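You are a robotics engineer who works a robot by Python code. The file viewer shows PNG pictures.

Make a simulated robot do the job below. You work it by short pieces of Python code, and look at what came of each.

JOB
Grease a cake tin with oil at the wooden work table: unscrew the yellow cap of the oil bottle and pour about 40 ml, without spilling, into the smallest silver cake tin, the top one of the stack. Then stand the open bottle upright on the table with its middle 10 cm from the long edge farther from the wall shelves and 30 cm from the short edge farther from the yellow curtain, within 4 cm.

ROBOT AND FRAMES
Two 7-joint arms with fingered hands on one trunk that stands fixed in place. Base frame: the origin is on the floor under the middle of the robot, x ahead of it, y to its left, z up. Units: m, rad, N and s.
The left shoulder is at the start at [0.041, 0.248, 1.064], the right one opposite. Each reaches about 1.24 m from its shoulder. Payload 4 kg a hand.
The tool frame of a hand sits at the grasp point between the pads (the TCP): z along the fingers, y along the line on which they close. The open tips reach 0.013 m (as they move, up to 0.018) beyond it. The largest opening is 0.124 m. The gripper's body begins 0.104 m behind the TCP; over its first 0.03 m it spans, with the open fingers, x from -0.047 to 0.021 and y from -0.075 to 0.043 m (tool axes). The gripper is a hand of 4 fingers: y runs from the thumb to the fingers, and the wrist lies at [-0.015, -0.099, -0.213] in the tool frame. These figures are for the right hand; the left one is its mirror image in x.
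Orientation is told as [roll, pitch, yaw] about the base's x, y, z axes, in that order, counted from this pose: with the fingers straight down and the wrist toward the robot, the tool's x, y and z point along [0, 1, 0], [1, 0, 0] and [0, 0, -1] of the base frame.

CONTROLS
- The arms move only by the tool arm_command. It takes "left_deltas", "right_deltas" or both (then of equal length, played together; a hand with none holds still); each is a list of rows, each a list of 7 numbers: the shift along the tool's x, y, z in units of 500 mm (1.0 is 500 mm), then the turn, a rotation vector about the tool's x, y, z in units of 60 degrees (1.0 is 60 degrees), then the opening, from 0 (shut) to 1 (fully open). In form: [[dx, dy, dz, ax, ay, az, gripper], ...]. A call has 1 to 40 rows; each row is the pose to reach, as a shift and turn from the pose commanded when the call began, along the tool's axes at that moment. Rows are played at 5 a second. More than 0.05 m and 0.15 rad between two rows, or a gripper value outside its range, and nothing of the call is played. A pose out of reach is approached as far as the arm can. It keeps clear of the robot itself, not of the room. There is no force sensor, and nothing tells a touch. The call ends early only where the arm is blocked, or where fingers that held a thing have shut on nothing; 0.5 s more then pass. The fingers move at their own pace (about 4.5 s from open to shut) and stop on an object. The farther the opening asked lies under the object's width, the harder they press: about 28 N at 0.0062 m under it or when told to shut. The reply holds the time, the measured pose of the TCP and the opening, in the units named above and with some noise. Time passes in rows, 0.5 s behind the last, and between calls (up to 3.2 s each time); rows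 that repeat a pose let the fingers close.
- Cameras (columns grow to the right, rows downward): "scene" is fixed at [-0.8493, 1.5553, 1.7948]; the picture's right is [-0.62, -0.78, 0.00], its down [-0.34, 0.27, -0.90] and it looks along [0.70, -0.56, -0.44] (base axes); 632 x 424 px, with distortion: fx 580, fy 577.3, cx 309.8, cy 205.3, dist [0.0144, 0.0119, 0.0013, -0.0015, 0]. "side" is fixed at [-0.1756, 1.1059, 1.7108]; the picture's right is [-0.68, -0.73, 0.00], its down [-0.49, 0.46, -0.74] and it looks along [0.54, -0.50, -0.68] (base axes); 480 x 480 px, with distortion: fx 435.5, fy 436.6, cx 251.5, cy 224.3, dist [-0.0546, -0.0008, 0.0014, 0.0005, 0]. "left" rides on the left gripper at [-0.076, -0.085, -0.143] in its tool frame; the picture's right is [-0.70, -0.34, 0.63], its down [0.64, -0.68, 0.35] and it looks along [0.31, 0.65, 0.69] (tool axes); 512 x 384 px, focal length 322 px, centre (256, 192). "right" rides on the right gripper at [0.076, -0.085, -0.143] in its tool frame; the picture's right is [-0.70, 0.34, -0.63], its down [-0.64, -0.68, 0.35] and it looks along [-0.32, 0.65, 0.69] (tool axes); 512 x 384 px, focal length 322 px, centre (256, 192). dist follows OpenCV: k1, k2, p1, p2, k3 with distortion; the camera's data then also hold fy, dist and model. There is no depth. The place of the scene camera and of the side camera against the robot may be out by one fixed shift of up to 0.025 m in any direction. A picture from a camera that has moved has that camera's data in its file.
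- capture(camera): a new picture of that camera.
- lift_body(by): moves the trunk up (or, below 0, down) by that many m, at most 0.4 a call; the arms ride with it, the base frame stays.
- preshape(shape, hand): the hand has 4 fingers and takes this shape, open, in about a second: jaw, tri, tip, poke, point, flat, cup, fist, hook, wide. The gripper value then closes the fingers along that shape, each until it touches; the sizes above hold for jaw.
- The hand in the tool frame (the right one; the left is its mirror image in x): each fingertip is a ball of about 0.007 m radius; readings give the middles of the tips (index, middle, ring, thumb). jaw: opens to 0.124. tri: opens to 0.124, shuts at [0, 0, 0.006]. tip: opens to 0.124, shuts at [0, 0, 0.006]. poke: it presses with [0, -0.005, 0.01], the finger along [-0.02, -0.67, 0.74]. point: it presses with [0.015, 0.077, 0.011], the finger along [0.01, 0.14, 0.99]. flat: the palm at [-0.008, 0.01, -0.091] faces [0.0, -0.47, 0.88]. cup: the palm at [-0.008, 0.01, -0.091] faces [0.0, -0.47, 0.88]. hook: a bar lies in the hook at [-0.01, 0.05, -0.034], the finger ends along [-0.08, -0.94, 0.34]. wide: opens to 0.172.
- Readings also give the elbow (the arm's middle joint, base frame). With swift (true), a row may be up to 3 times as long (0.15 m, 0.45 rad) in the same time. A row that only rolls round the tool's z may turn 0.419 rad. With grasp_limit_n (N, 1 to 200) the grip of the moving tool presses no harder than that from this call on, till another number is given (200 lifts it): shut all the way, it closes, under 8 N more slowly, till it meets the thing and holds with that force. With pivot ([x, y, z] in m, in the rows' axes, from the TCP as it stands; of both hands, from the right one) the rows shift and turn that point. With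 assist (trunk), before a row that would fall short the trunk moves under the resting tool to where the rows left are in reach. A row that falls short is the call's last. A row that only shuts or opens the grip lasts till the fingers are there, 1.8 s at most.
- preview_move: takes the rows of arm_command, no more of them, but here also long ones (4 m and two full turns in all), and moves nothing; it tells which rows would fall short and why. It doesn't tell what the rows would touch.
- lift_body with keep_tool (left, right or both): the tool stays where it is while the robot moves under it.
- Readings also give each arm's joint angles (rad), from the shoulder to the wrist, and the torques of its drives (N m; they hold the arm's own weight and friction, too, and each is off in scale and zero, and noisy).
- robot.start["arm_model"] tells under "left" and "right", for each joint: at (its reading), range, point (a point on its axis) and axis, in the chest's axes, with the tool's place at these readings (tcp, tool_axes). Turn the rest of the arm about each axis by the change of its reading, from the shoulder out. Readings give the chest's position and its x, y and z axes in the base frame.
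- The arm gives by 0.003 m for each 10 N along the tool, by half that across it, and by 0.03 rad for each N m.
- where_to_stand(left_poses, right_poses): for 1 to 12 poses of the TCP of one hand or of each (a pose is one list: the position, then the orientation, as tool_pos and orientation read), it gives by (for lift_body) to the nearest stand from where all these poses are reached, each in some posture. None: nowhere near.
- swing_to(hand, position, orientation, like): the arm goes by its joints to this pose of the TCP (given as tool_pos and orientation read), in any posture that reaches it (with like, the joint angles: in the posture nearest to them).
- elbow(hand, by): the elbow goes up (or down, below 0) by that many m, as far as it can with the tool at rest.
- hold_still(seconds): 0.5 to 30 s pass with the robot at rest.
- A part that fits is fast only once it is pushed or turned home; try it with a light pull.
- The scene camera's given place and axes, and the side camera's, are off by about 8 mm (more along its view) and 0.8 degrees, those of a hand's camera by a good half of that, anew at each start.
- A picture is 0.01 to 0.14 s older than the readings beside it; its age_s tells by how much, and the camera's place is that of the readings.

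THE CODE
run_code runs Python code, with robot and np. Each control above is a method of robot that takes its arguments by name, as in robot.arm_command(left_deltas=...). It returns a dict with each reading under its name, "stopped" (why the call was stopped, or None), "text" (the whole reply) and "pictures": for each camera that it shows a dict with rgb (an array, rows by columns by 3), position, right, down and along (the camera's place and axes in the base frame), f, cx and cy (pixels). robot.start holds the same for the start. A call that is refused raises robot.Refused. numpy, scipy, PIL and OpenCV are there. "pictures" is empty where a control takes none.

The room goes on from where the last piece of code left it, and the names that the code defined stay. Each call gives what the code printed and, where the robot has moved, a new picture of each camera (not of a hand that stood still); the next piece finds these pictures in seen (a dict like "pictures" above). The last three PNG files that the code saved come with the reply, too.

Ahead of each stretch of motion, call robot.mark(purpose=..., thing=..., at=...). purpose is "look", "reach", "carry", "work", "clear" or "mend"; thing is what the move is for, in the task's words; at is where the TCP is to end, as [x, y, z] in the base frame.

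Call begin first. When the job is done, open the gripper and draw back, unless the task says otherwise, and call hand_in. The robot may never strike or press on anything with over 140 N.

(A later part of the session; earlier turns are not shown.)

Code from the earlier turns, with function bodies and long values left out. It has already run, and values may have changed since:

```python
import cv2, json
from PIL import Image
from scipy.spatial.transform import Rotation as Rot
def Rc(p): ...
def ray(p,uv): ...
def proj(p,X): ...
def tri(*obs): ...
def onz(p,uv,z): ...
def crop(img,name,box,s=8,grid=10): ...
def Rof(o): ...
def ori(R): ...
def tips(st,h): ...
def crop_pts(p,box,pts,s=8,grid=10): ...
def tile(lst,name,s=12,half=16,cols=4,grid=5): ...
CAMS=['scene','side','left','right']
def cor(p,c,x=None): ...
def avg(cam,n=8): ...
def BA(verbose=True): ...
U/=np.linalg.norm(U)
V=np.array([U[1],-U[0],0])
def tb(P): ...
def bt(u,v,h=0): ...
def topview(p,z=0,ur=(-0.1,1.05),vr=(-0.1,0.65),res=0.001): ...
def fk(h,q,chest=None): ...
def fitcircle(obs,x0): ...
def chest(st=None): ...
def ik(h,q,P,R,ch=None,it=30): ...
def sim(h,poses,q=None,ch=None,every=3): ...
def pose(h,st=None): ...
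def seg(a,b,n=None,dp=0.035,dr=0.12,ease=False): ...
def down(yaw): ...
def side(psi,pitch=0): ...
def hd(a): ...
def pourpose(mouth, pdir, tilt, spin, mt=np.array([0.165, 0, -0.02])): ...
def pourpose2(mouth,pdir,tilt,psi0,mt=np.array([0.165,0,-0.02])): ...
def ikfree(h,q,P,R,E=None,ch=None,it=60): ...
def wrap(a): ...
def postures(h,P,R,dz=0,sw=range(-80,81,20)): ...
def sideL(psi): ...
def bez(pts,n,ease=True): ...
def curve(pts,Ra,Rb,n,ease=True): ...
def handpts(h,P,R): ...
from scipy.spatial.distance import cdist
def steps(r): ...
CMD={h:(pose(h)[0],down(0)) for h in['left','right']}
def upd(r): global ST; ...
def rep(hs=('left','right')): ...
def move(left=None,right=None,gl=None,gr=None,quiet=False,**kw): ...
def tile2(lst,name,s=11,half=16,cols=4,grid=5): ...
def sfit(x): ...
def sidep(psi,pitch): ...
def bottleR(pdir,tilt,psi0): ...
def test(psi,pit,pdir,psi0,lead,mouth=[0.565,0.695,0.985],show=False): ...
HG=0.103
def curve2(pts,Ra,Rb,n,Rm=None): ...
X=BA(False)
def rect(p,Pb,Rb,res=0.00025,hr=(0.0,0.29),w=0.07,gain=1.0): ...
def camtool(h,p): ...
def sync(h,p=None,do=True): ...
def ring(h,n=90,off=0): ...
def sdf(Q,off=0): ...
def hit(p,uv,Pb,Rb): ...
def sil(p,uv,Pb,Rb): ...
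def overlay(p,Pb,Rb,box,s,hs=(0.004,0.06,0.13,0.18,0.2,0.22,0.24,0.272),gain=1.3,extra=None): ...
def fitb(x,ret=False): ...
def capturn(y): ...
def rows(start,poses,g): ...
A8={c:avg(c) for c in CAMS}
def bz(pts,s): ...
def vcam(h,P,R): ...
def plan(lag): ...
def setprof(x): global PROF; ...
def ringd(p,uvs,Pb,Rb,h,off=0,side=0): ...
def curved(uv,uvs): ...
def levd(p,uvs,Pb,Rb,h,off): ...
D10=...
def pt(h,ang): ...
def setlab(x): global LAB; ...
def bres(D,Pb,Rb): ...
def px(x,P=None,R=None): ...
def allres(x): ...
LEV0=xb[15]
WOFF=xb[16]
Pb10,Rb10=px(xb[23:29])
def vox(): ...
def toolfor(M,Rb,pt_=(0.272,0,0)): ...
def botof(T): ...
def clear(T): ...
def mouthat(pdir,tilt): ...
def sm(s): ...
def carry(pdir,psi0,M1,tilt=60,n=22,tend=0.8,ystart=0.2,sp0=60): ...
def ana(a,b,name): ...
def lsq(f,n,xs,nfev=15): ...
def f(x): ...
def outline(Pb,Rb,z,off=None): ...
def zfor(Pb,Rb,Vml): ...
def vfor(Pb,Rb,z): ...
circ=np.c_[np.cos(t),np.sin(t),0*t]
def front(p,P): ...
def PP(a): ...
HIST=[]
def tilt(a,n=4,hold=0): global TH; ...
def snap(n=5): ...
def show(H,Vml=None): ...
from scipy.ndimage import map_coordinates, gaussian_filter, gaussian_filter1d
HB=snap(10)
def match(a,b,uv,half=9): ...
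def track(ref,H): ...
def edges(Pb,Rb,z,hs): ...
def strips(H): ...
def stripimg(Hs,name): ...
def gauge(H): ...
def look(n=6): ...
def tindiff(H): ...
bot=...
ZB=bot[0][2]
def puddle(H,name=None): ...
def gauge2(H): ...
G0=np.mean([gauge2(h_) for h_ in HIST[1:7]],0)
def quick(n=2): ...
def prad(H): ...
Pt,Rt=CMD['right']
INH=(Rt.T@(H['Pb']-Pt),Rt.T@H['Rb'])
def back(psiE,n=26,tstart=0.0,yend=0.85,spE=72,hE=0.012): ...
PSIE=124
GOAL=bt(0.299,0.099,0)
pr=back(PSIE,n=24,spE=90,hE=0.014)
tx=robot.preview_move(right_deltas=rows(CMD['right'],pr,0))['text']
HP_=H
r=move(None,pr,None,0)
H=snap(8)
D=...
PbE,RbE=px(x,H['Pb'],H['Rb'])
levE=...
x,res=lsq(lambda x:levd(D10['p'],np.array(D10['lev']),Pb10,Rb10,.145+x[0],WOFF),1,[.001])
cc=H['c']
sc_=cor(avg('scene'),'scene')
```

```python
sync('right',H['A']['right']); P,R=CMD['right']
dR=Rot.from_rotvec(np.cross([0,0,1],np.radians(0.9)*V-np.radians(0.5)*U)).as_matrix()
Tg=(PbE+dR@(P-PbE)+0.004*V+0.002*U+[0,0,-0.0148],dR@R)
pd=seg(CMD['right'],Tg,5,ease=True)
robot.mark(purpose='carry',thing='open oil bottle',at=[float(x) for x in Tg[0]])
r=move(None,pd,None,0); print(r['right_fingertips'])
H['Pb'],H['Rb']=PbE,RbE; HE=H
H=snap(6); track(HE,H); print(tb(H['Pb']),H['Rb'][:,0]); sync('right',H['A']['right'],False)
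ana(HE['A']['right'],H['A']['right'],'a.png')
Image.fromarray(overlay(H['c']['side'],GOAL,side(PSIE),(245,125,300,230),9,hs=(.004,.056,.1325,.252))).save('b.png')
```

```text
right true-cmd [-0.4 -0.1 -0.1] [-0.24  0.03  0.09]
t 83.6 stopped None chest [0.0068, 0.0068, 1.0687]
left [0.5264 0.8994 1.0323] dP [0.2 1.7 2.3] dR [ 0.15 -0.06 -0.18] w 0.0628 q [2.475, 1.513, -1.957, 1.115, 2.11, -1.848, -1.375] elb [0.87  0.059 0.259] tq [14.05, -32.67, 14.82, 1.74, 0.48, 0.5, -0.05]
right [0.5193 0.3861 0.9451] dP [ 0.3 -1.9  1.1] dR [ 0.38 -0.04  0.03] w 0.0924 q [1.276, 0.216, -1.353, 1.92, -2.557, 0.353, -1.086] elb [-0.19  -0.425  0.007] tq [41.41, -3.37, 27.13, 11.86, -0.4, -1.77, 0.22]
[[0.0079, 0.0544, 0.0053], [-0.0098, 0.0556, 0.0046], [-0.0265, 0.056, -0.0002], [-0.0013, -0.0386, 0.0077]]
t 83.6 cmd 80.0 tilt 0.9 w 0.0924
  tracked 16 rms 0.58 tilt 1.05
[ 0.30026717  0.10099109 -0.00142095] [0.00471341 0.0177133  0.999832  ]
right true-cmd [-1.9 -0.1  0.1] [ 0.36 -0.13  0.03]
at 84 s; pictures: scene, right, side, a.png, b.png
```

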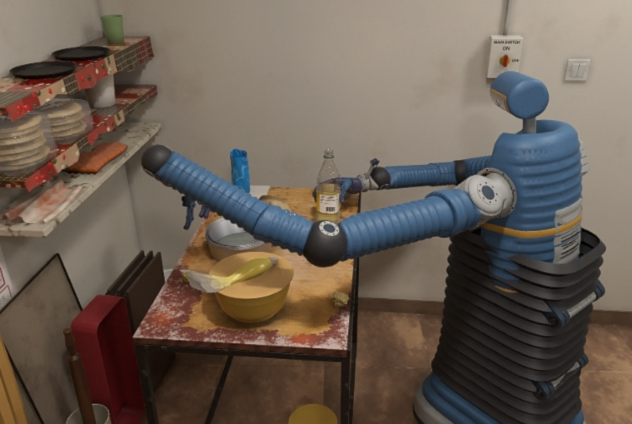

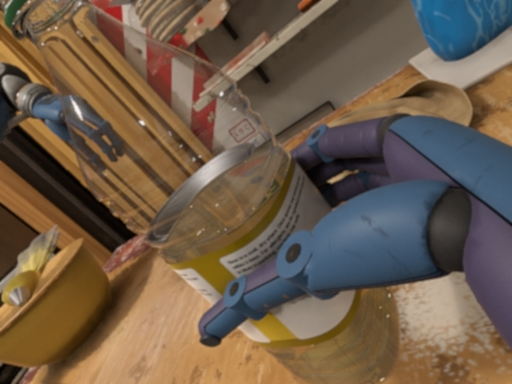

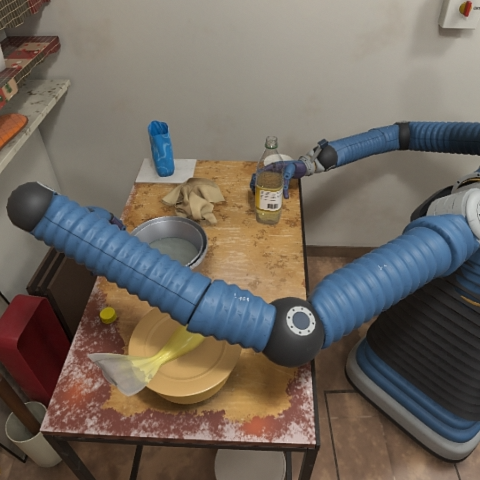

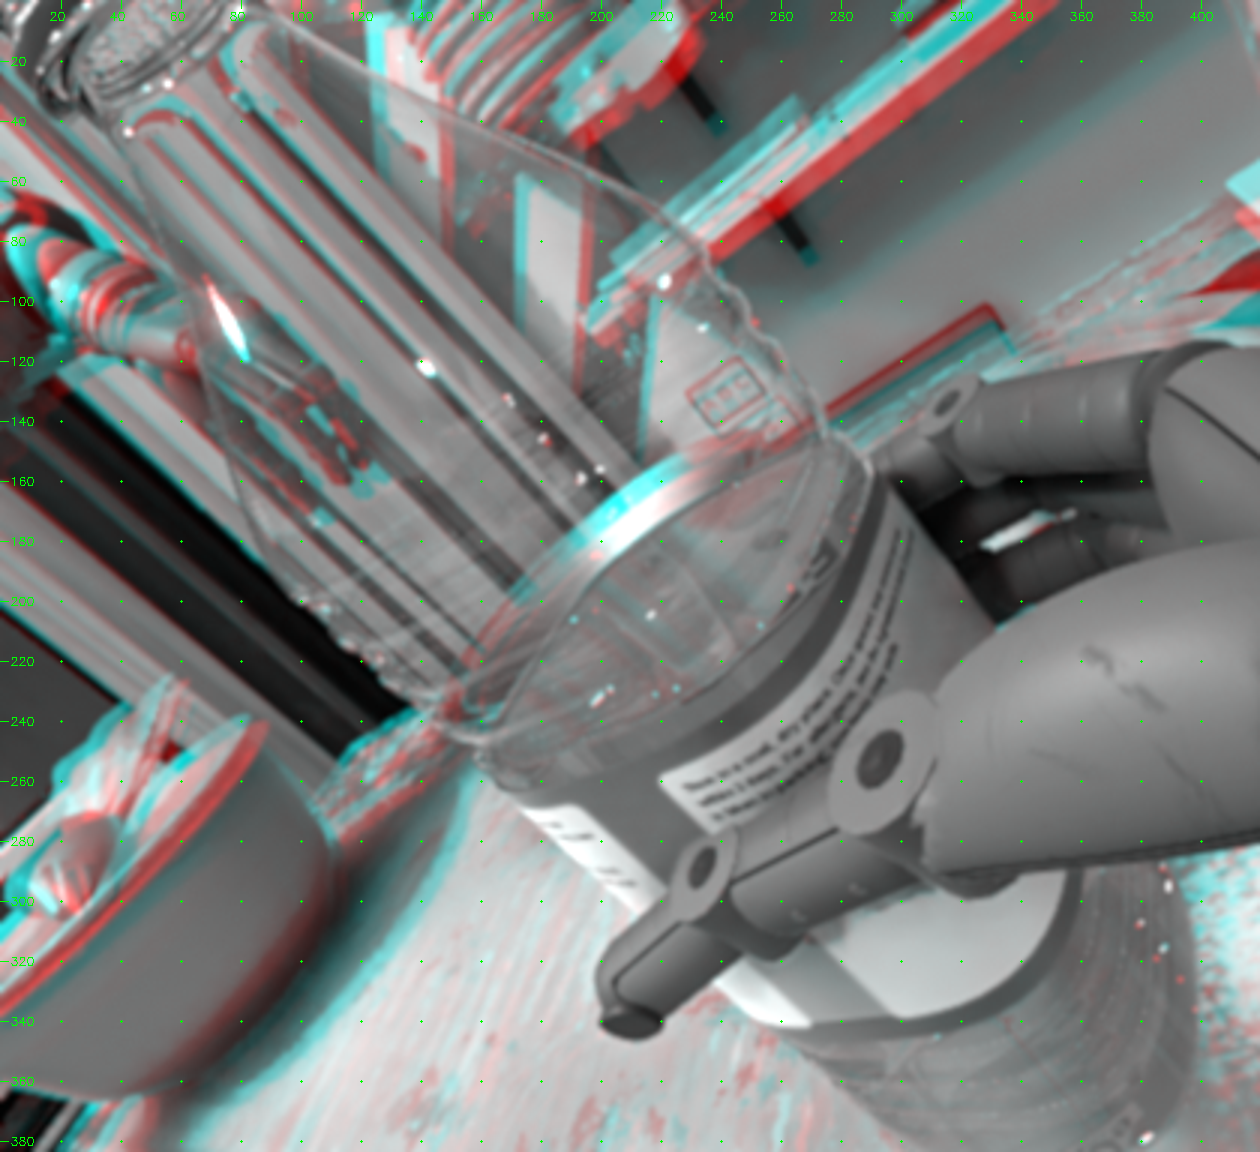

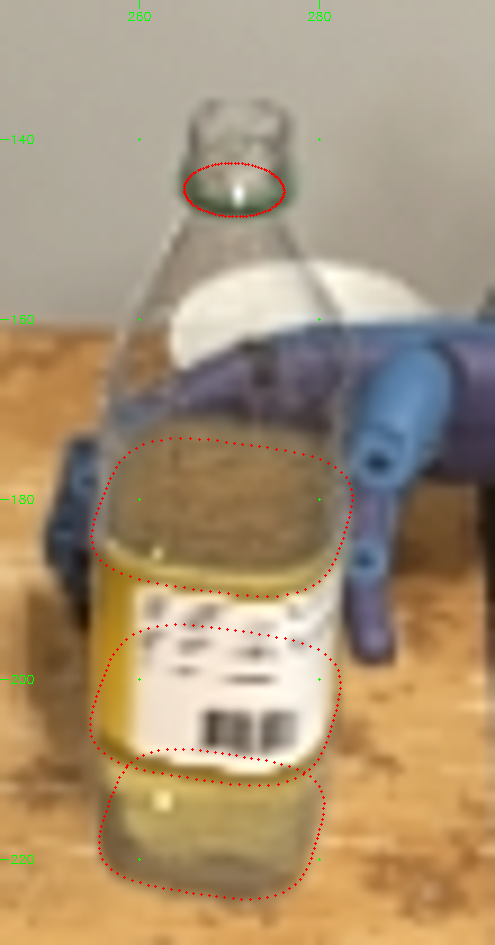

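```python
P,R=CMD['right']; HE=H
robot.mark(purpose='carry',thing='open oil bottle',at=[float(x) for x in P+[0,0,-.003]])
r=move(None,[(P+[0,0,-.0018],R),(P+[0,0,-.003],R)],None,0); print(r['right_fingertips'])
H=snap(6); track(HE,H); print(tb(H['Pb']),H['Rb'][:,0]); sync('right',H['A']['right'],False)
ana(HE['A']['right'],H['A']['right'],'a.png')
```

```text
t 84.4 stopped None chest [0.0065, 0.0067, 1.0688]
left [0.5262 0.8994 1.0322] dP [0.  1.7 2.2] dR [ 0.15 -0.06 -0.18] w 0.0628 q [2.475, 1.513, -1.958, 1.115, 2.11, -1.848, -1.375] elb [0.871 0.061 0.258] tq [13.1, -33.56, 14.79, 2.46, 0.66, 0.52, -0.05]
right [0.5169 0.3844 0.9436] dP [-2.1 -3.6  2.6] dR [ 0.62 -0.37  0.14] w 0.0924 q [1.272, 0.218, -1.353, 1.92, -2.56, 0.346, -1.091] elb [-0.188 -0.426  0.008] tq [36.93, -1.44, 19.75, 9.15, -0.08, -0.72, 0.01]
[[0.0074, 0.0556, 0.005], [-0.0088, 0.0563, 0.0049], [-0.0251, 0.0559, -0.0006], [-0.0004, -0.038, 0.0084]]
t 84.4 cmd 80.0 tilt 0.58 w 0.0924
  tracked 16 rms 0.26 tilt 1.1
[ 0.29801783  0.10030352 -0.00240783] [-3.19245840e-04  1.92391922e-02  9.99814859e-01]
right true-cmd [-1.3 -2.1  1.3] [ 0.47 -0.44  0.11]
at 84 s; pictures: scene, side, a.png
```

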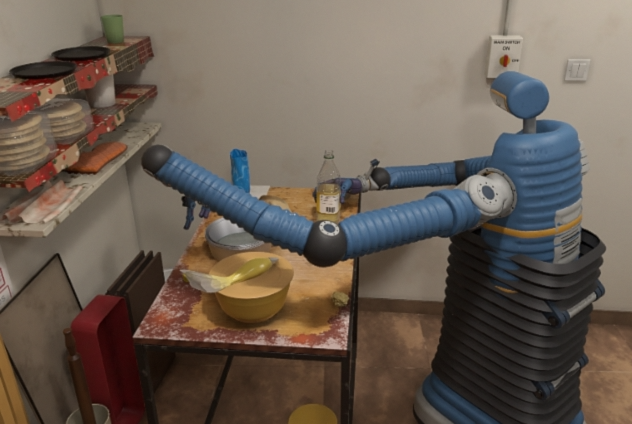

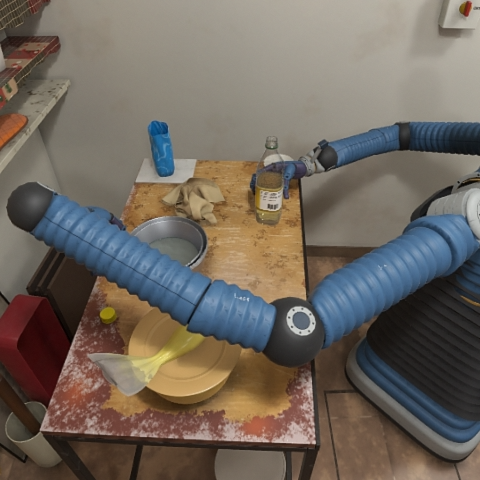

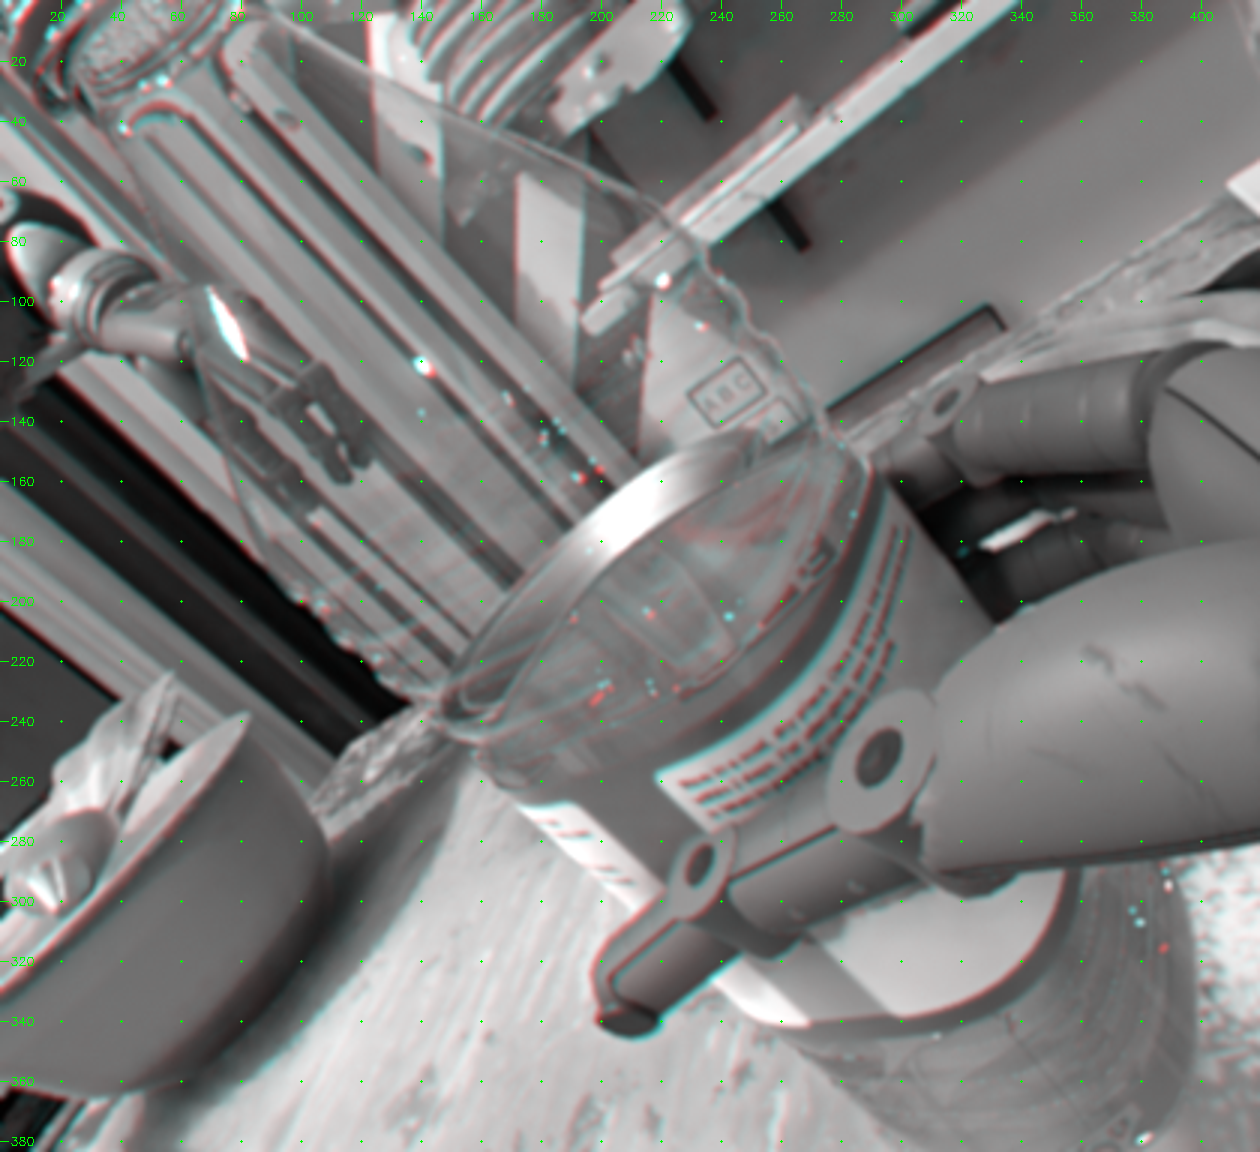

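```python
P,R=CMD['right']; yh=R[:,1].copy(); yh[2]=0; yh/=np.linalg.norm(yh); zh=R[:,2].copy(); zh[2]=0; zh/=np.linalg.norm(zh)
P1=P+0.007*yh
po=[(P,R)]+[(P+0.007*yh*s,R) for s in(.3,.7,1,1)]
PE=P1-0.085*zh-0.06*V+[0,0,0.05]
pa=[(p,R) for p,s in bez([P1,P1-0.075*zh+[0,0,.005],P1-0.10*zh+[0,0,.02],PE],10)]
sim('right',pa,every=3)
OP=np.array([[.008,.069,.005],[-.026,.07,0],[0,-.069,0],[0,-.058,-.027]])
print([round(float(sdf((p+OP@R.T-bt(.299,.098))@side(PSIE)).min()-.008),3) for p,_ in pa])
print([round(float(cdist(p+np.array([[-.038,.04,-.08],[-.035,.08,-.04],[-.047,0,-.12]])@R.T,bt(.064,.066,.041)+.053*circ).min()),3) for p,_ in pa])
tx=robot.preview_move(right_deltas=rows(CMD['right'],po+pa,1))['text']; assert tx.startswith('every'),tx
robot.mark(purpose='clear',thing='open oil bottle',at=[float(x) for x in PE])
r=move(None,po,None,[0.82,1,1,1,1]); print(r['right_fingertips'])
if r['right_gripper_width']>0.12 and not r['stopped']:
    r=move(None,pa,None,1)
AE={c:avg(c) for c in CAMS}; cE={c:cor(AE[c],c) for c in CAMS}
G_=bt(.3,.1)
Image.fromarray(np.hstack([overlay(cE['side'],G_,side(PSIE),(245,125,300,230),9,hs=(.004,.056,.1325,.252)),overlay(cE['scene'],G_,side(PSIE),(300,135,355,240),9,hs=(.004,.056,.1325,.252))])).save('a.png')
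Image.fromarray(overlay(cE['right'],G_,side(PSIE),(0,0,420,384),3.6,hs=(.004,.056,.1325,.252))).save('b.png')
d=np.dstack([A8['side']['rgb'].mean(2),AE['side']['rgb'].mean(2),AE['side']['rgb'].mean(2)]); crop(d,'c.png',(30,100,340,450),4,0)
```

```text
0 err 0.000 [ 1.28  0.23 -1.38  1.9  -2.54  0.32 -1.1 ] elb [ 0.51 -0.33  0.85] [-0.19 -0.43  0.01] wr [ 0.12 -0.07  0.1 ]
3 err 0.000 [ 1.35  0.34 -1.41  1.93 -2.46  0.24 -1.1 ] elb [ 0.51 -0.38  0.89] [-0.23 -0.46  0.05] wr [ 0.07 -0.09  0.11]
6 err 0.000 [ 1.4   0.42 -1.41  2.01 -2.42  0.24 -1.08] elb [ 0.51 -0.43  0.91] [-0.26 -0.5   0.07] wr [ 0.04 -0.13  0.13]
9 err 0.000 [ 1.38  0.46 -1.38  2.08 -2.43  0.29 -1.06] elb [ 0.5  -0.44  0.91] [-0.26 -0.52  0.07] wr [ 0.05 -0.16  0.15]
[0.017, 0.016, 0.016, 0.023, 0.032, 0.04, 0.045, 0.046, 0.046, 0.046]
[0.068, 0.055, 0.043, 0.039, 0.042, 0.051, 0.062, 0.074, 0.083, 0.086]
t 86.4 stopped None chest [0.0065, 0.0065, 1.0687]
left [0.5263 0.8994 1.0322] dP [0.1 1.7 2.2] dR [ 0.15 -0.06 -0.18] w 0.0628 q [2.475, 1.513, -1.958, 1.114, 2.11, -1.848, -1.377] elb [0.871 0.061 0.258] tq [14.37, -32.56, 14.8, 2.75, 0.59, 0.48, 0.09]
right [0.523  0.3891 0.9412] dP [-2.1 -2.1  0.2] dR [ 0.41 -0.22  0.08] w 0.1153 q [1.279, 0.209, -1.358, 1.899, -2.552, 0.335, -1.094] elb [-0.189 -0.42   0.013] tq [39.82, -2.57, 20.64, 9.07, -0.12, -0.83, 0.03]
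[[0.0075, 0.0701, 0.0056], [-0.0093, 0.0694, 0.0049], [-0.0251, 0.0686, 0.0003], [0.0002, -0.068, 0.0013]]
at 92 s; pictures: scene, right, side, a.png, b.png, c.png
```

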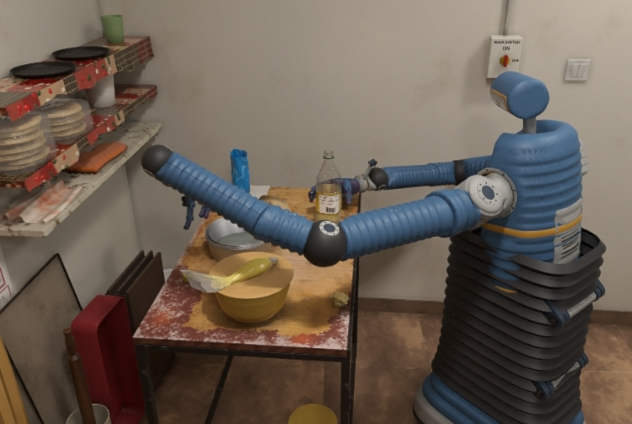

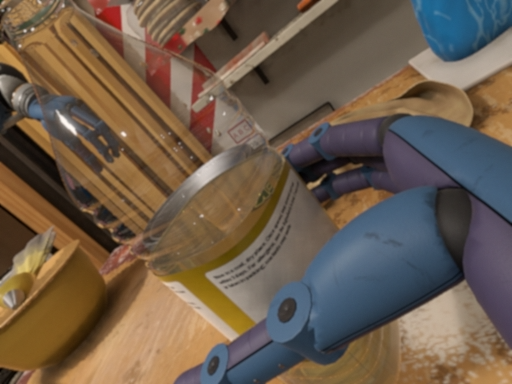

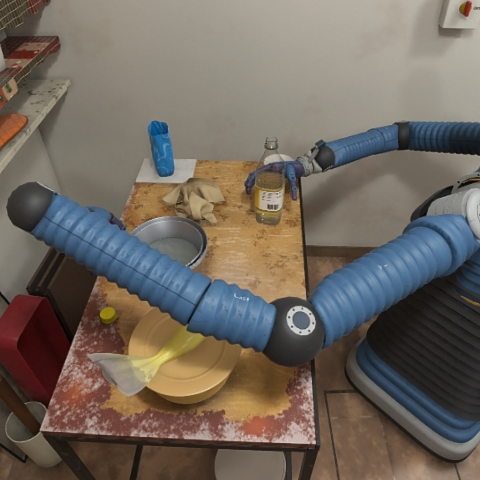

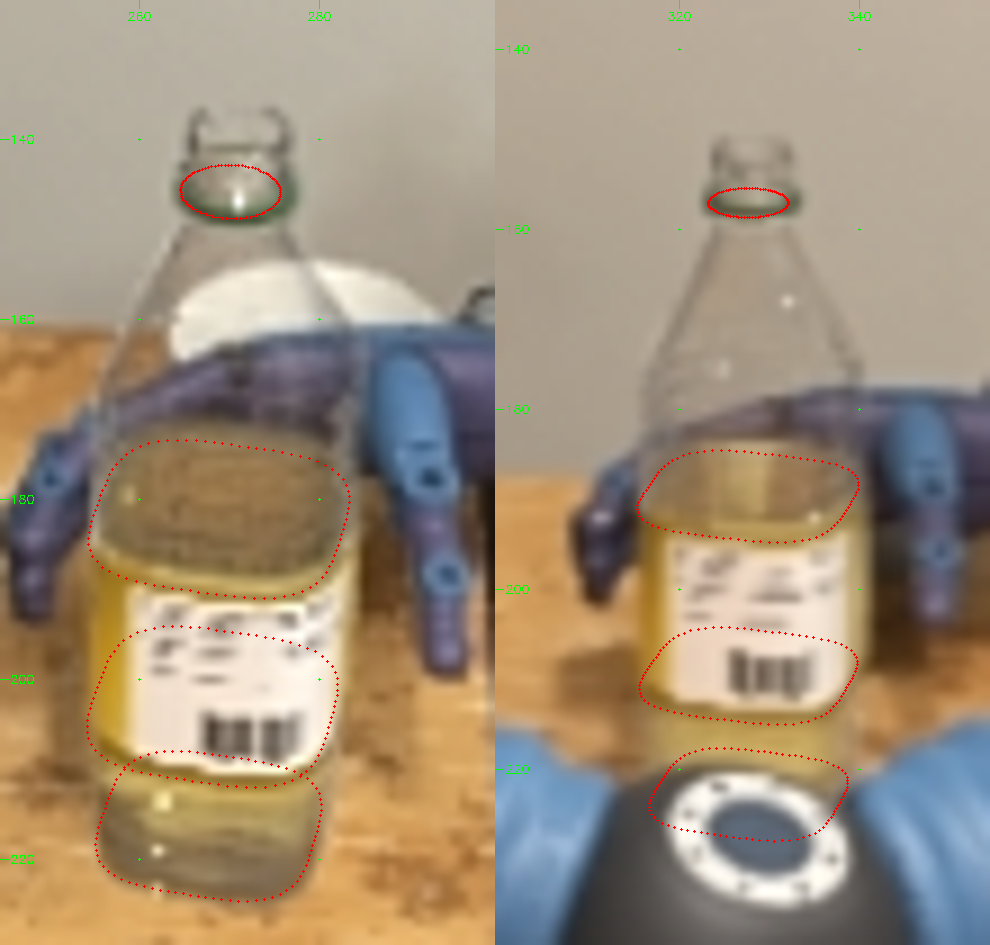

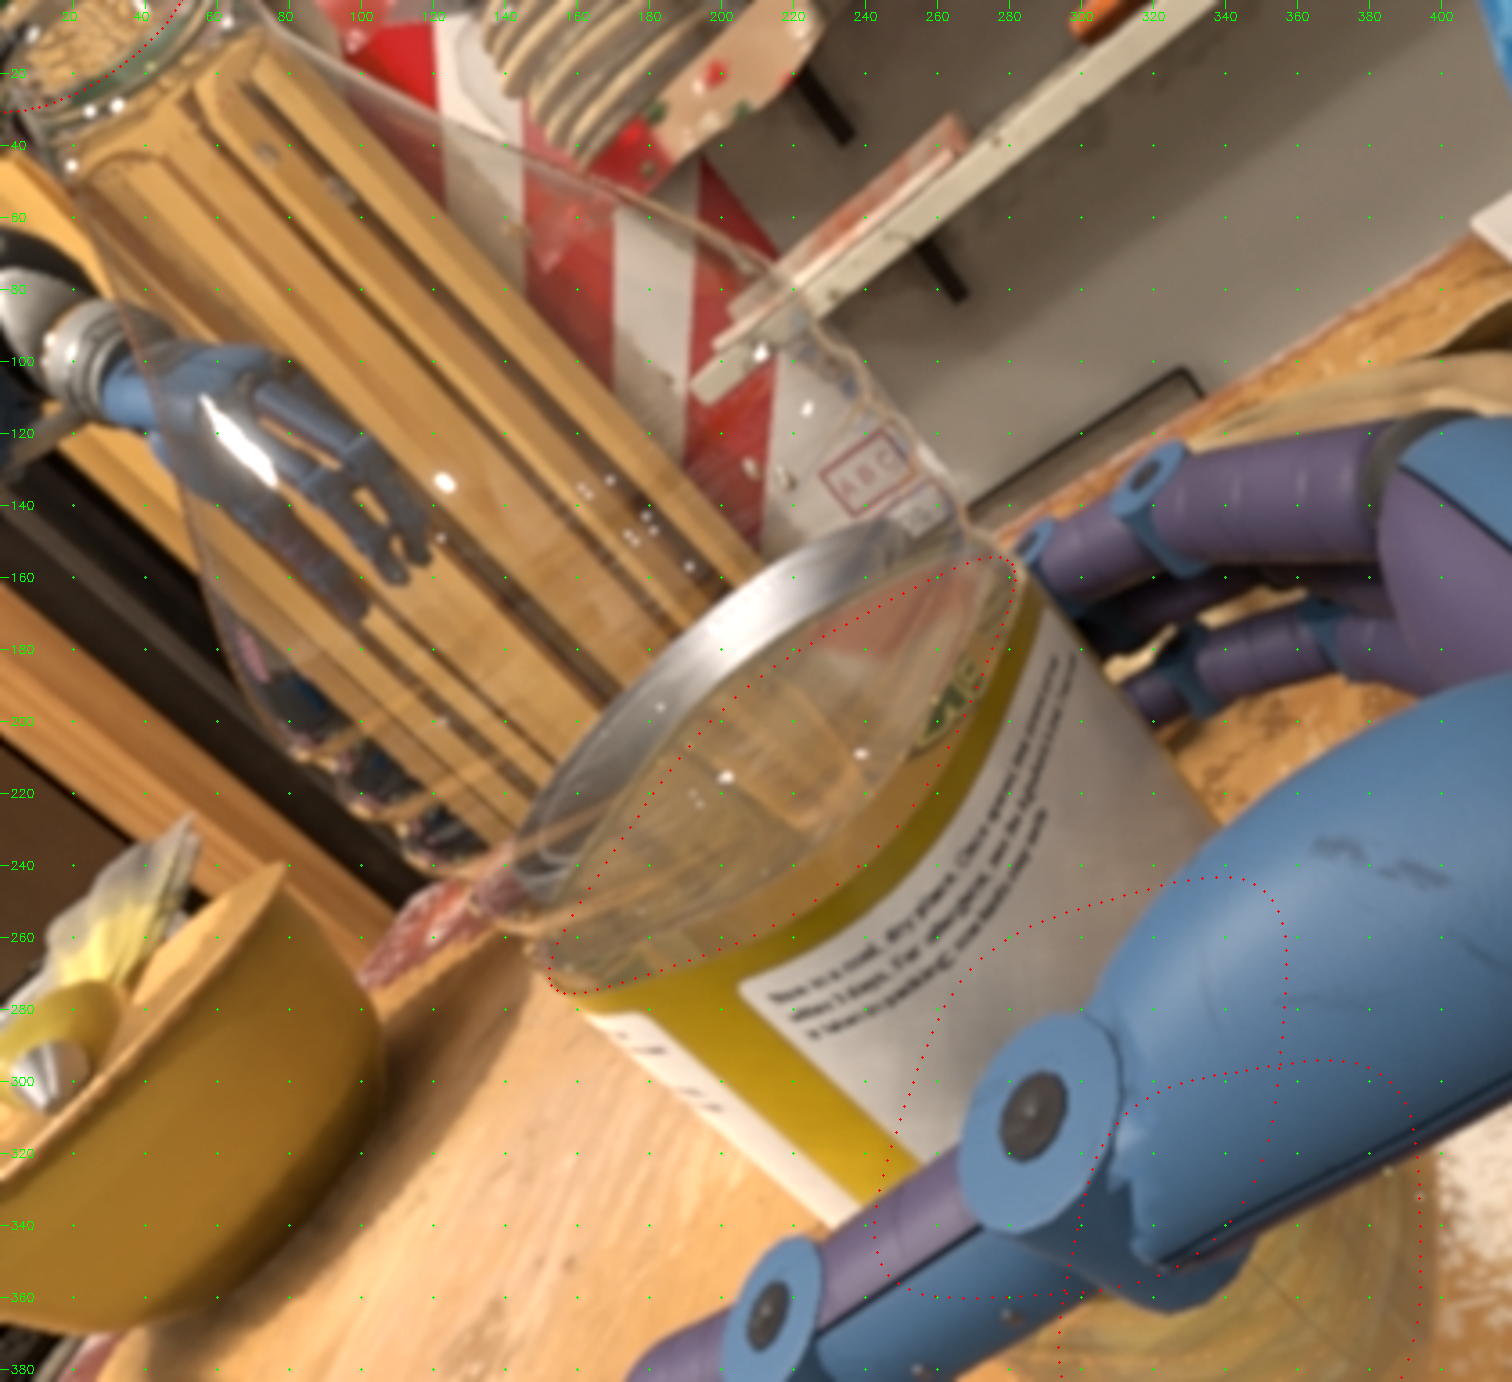

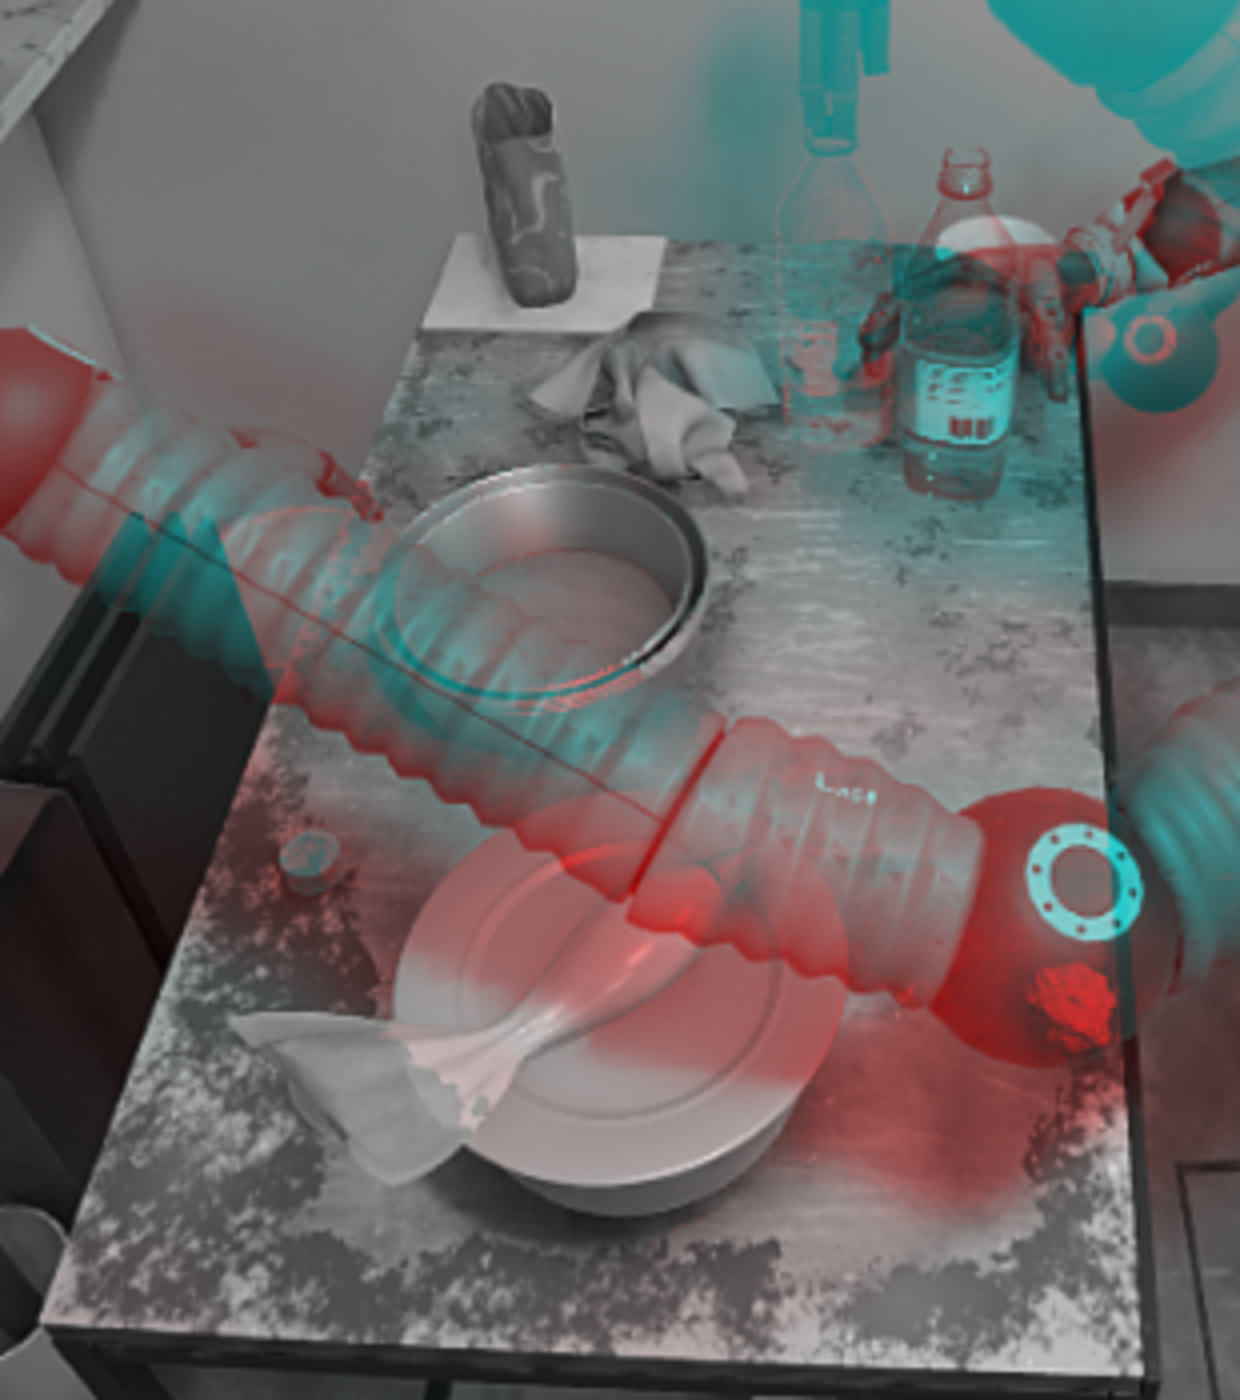

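```python
robot.mark(purpose='clear',thing='open oil bottle',at=[float(x) for x in PE])
r=move(None,pa,None,1)
print(PE)
print(r['text'] if isinstance(r,dict) else r)
```

```text
t 94.5 stopped None chest [0.0066, 0.0047, 1.0684]
left [0.5263 0.8992 1.0324] dP [0.1 1.5 2.4] dR [ 0.15 -0.06 -0.18] w 0.0628 q [2.473, 1.513, -1.958, 1.11, 2.112, -1.848, -1.379] elb [0.871 0.061 0.258] tq [14.03, -33.01, 14.98, 1.67, 0.53, 0.46, 0.06]
right [0.5198 0.2689 0.9909] dP [-2.7 -4.5 -0.1] dR [ 0.46 -0.2  -0.09] w 0.1153 q [1.367, 0.449, -1.344, 2.094, -2.419, 0.314, -1.089] elb [-0.263 -0.515  0.067] tq [38.86, 0.73, 20.65, 5.85, -0.05, -0.83, -0.11]
[0.52246258 0.27344041 0.99099204]
time_s: 94.5
left_tool_pos: [0.5263, 0.8992, 1.0324]
left_orientation: [0.002, 0.002, -1.155]
left_gripper_width: 0.0628
left_shape: tri
left_fingertips: [[-0.0083, 0.0379, 0.0058], [0.0075, 0.0385, 0.0046], [0.0245, -0.0101, -0.0671], [0.0, -0.0393, 0.0063]]
left_joint angles: [2.473, 1.513, -1.958, 1.11, 2.112, -1.848, -1.379]
left_joint torques: [14.03, -33.01, 14.98, 1.67, 0.53, 0.46, 0.06]
left_elbow: [0.0984, 0.7665, 1.0977]
right_tool_pos: [0.5198, 0.2689, 0.9909]
right_orientation: [1.469, -0.048, 0.487]
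right_gripper_width: 0.1153
right_shape: jaw
right_fingertips: [[0.0075, 0.0701, 0.0056], [-0.0093, 0.0694, 0.0049], [-0.0251, 0.0686, 0.0003], [0.0002, -0.068, 0.0013]]
right_joint angles: [1.367, 0.449, -1.344, 2.094, -2.419, 0.314, -1.089]
right_joint torques: [38.86, 0.73, 20.65, 5.85, -0.05, -0.83, -0.11]
right_elbow: [0.4981, -0.4405, 0.9067]
right joints allow a turn about the tool's z of: [6.283, -2.618]
trunk travel left (down, up): [-0.227, 0.25]
chest position: [0.0066, 0.0047, 1.0684]
chest axes: [[0.988, -0.0007, -0.1544], [0.0, 1.0, -0.0046], [0.1544, 0.0045, 0.988]]
at 95 s; pictures: scene, right, side
```

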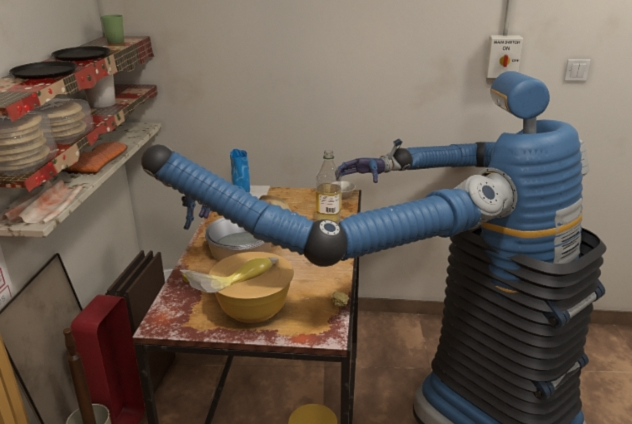

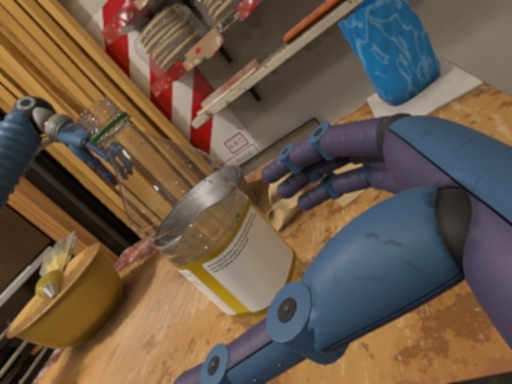

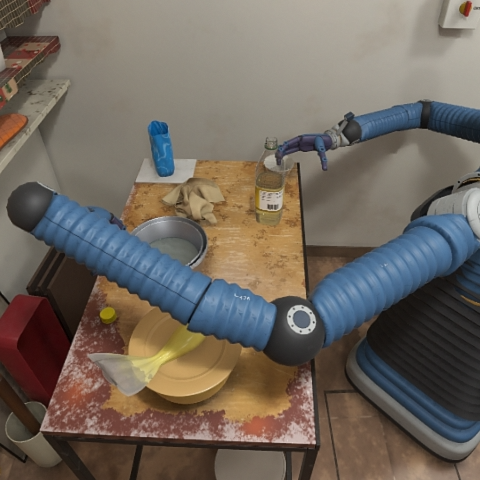

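```python
import inspect
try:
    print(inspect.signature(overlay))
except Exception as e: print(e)
S=cor(avg('side'),'side')
o=overlay(S,bt(.3,.1),side(PSIE),(235,120,345,235),7,hs=(.004,.056,.1325,.252))
print(type(o))
from PIL import Image
if o is not None:
    (o if isinstance(o,Image.Image) else Image.fromarray(o)).save('final_side.png')
print(bt(.3,.1))
Image.fromarray(np.clip(S['rgb'],0,255).astype('uint8')).crop((40,110,340,450)).resize((1050,1190),Image.LANCZOS).save('final_table.png')
```

```text
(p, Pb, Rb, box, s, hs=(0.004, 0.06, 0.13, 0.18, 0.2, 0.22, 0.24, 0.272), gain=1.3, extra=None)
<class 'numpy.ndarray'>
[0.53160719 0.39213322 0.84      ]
at 98 s; pictures: final_side.png, final_table.png
```

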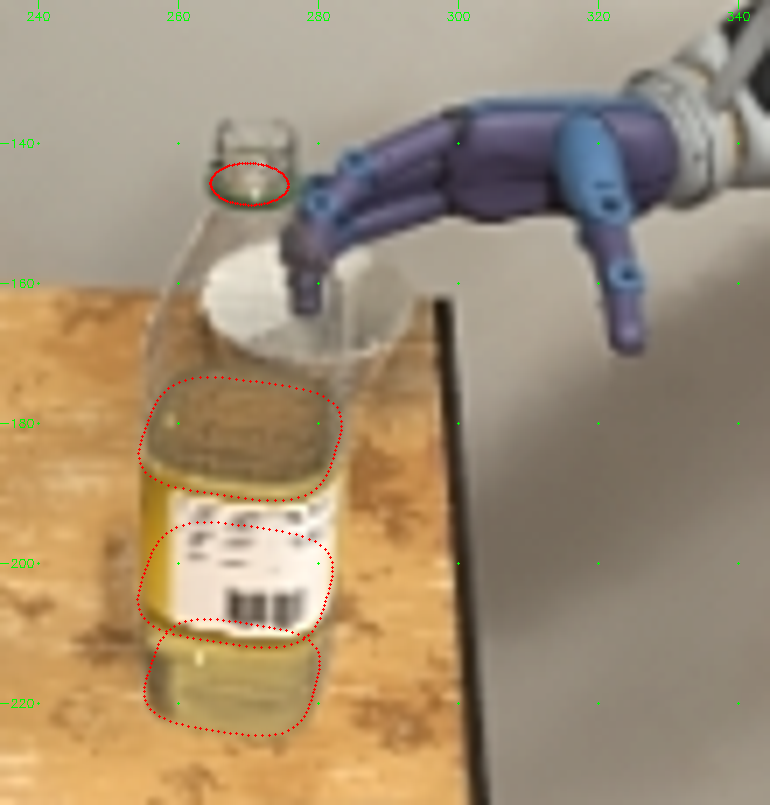

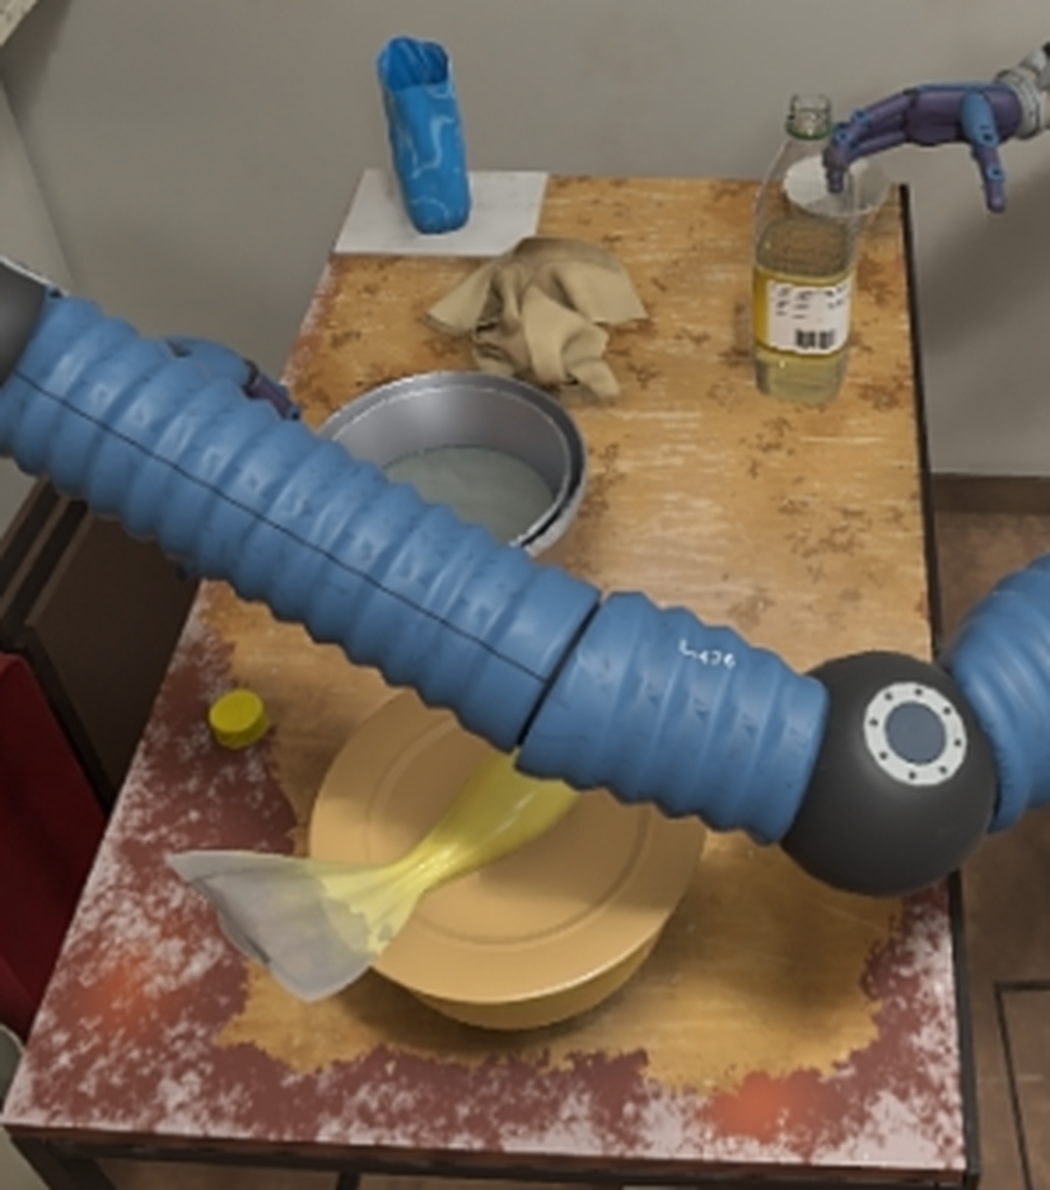

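Request:
hand_in()

```text
Handed in.
```

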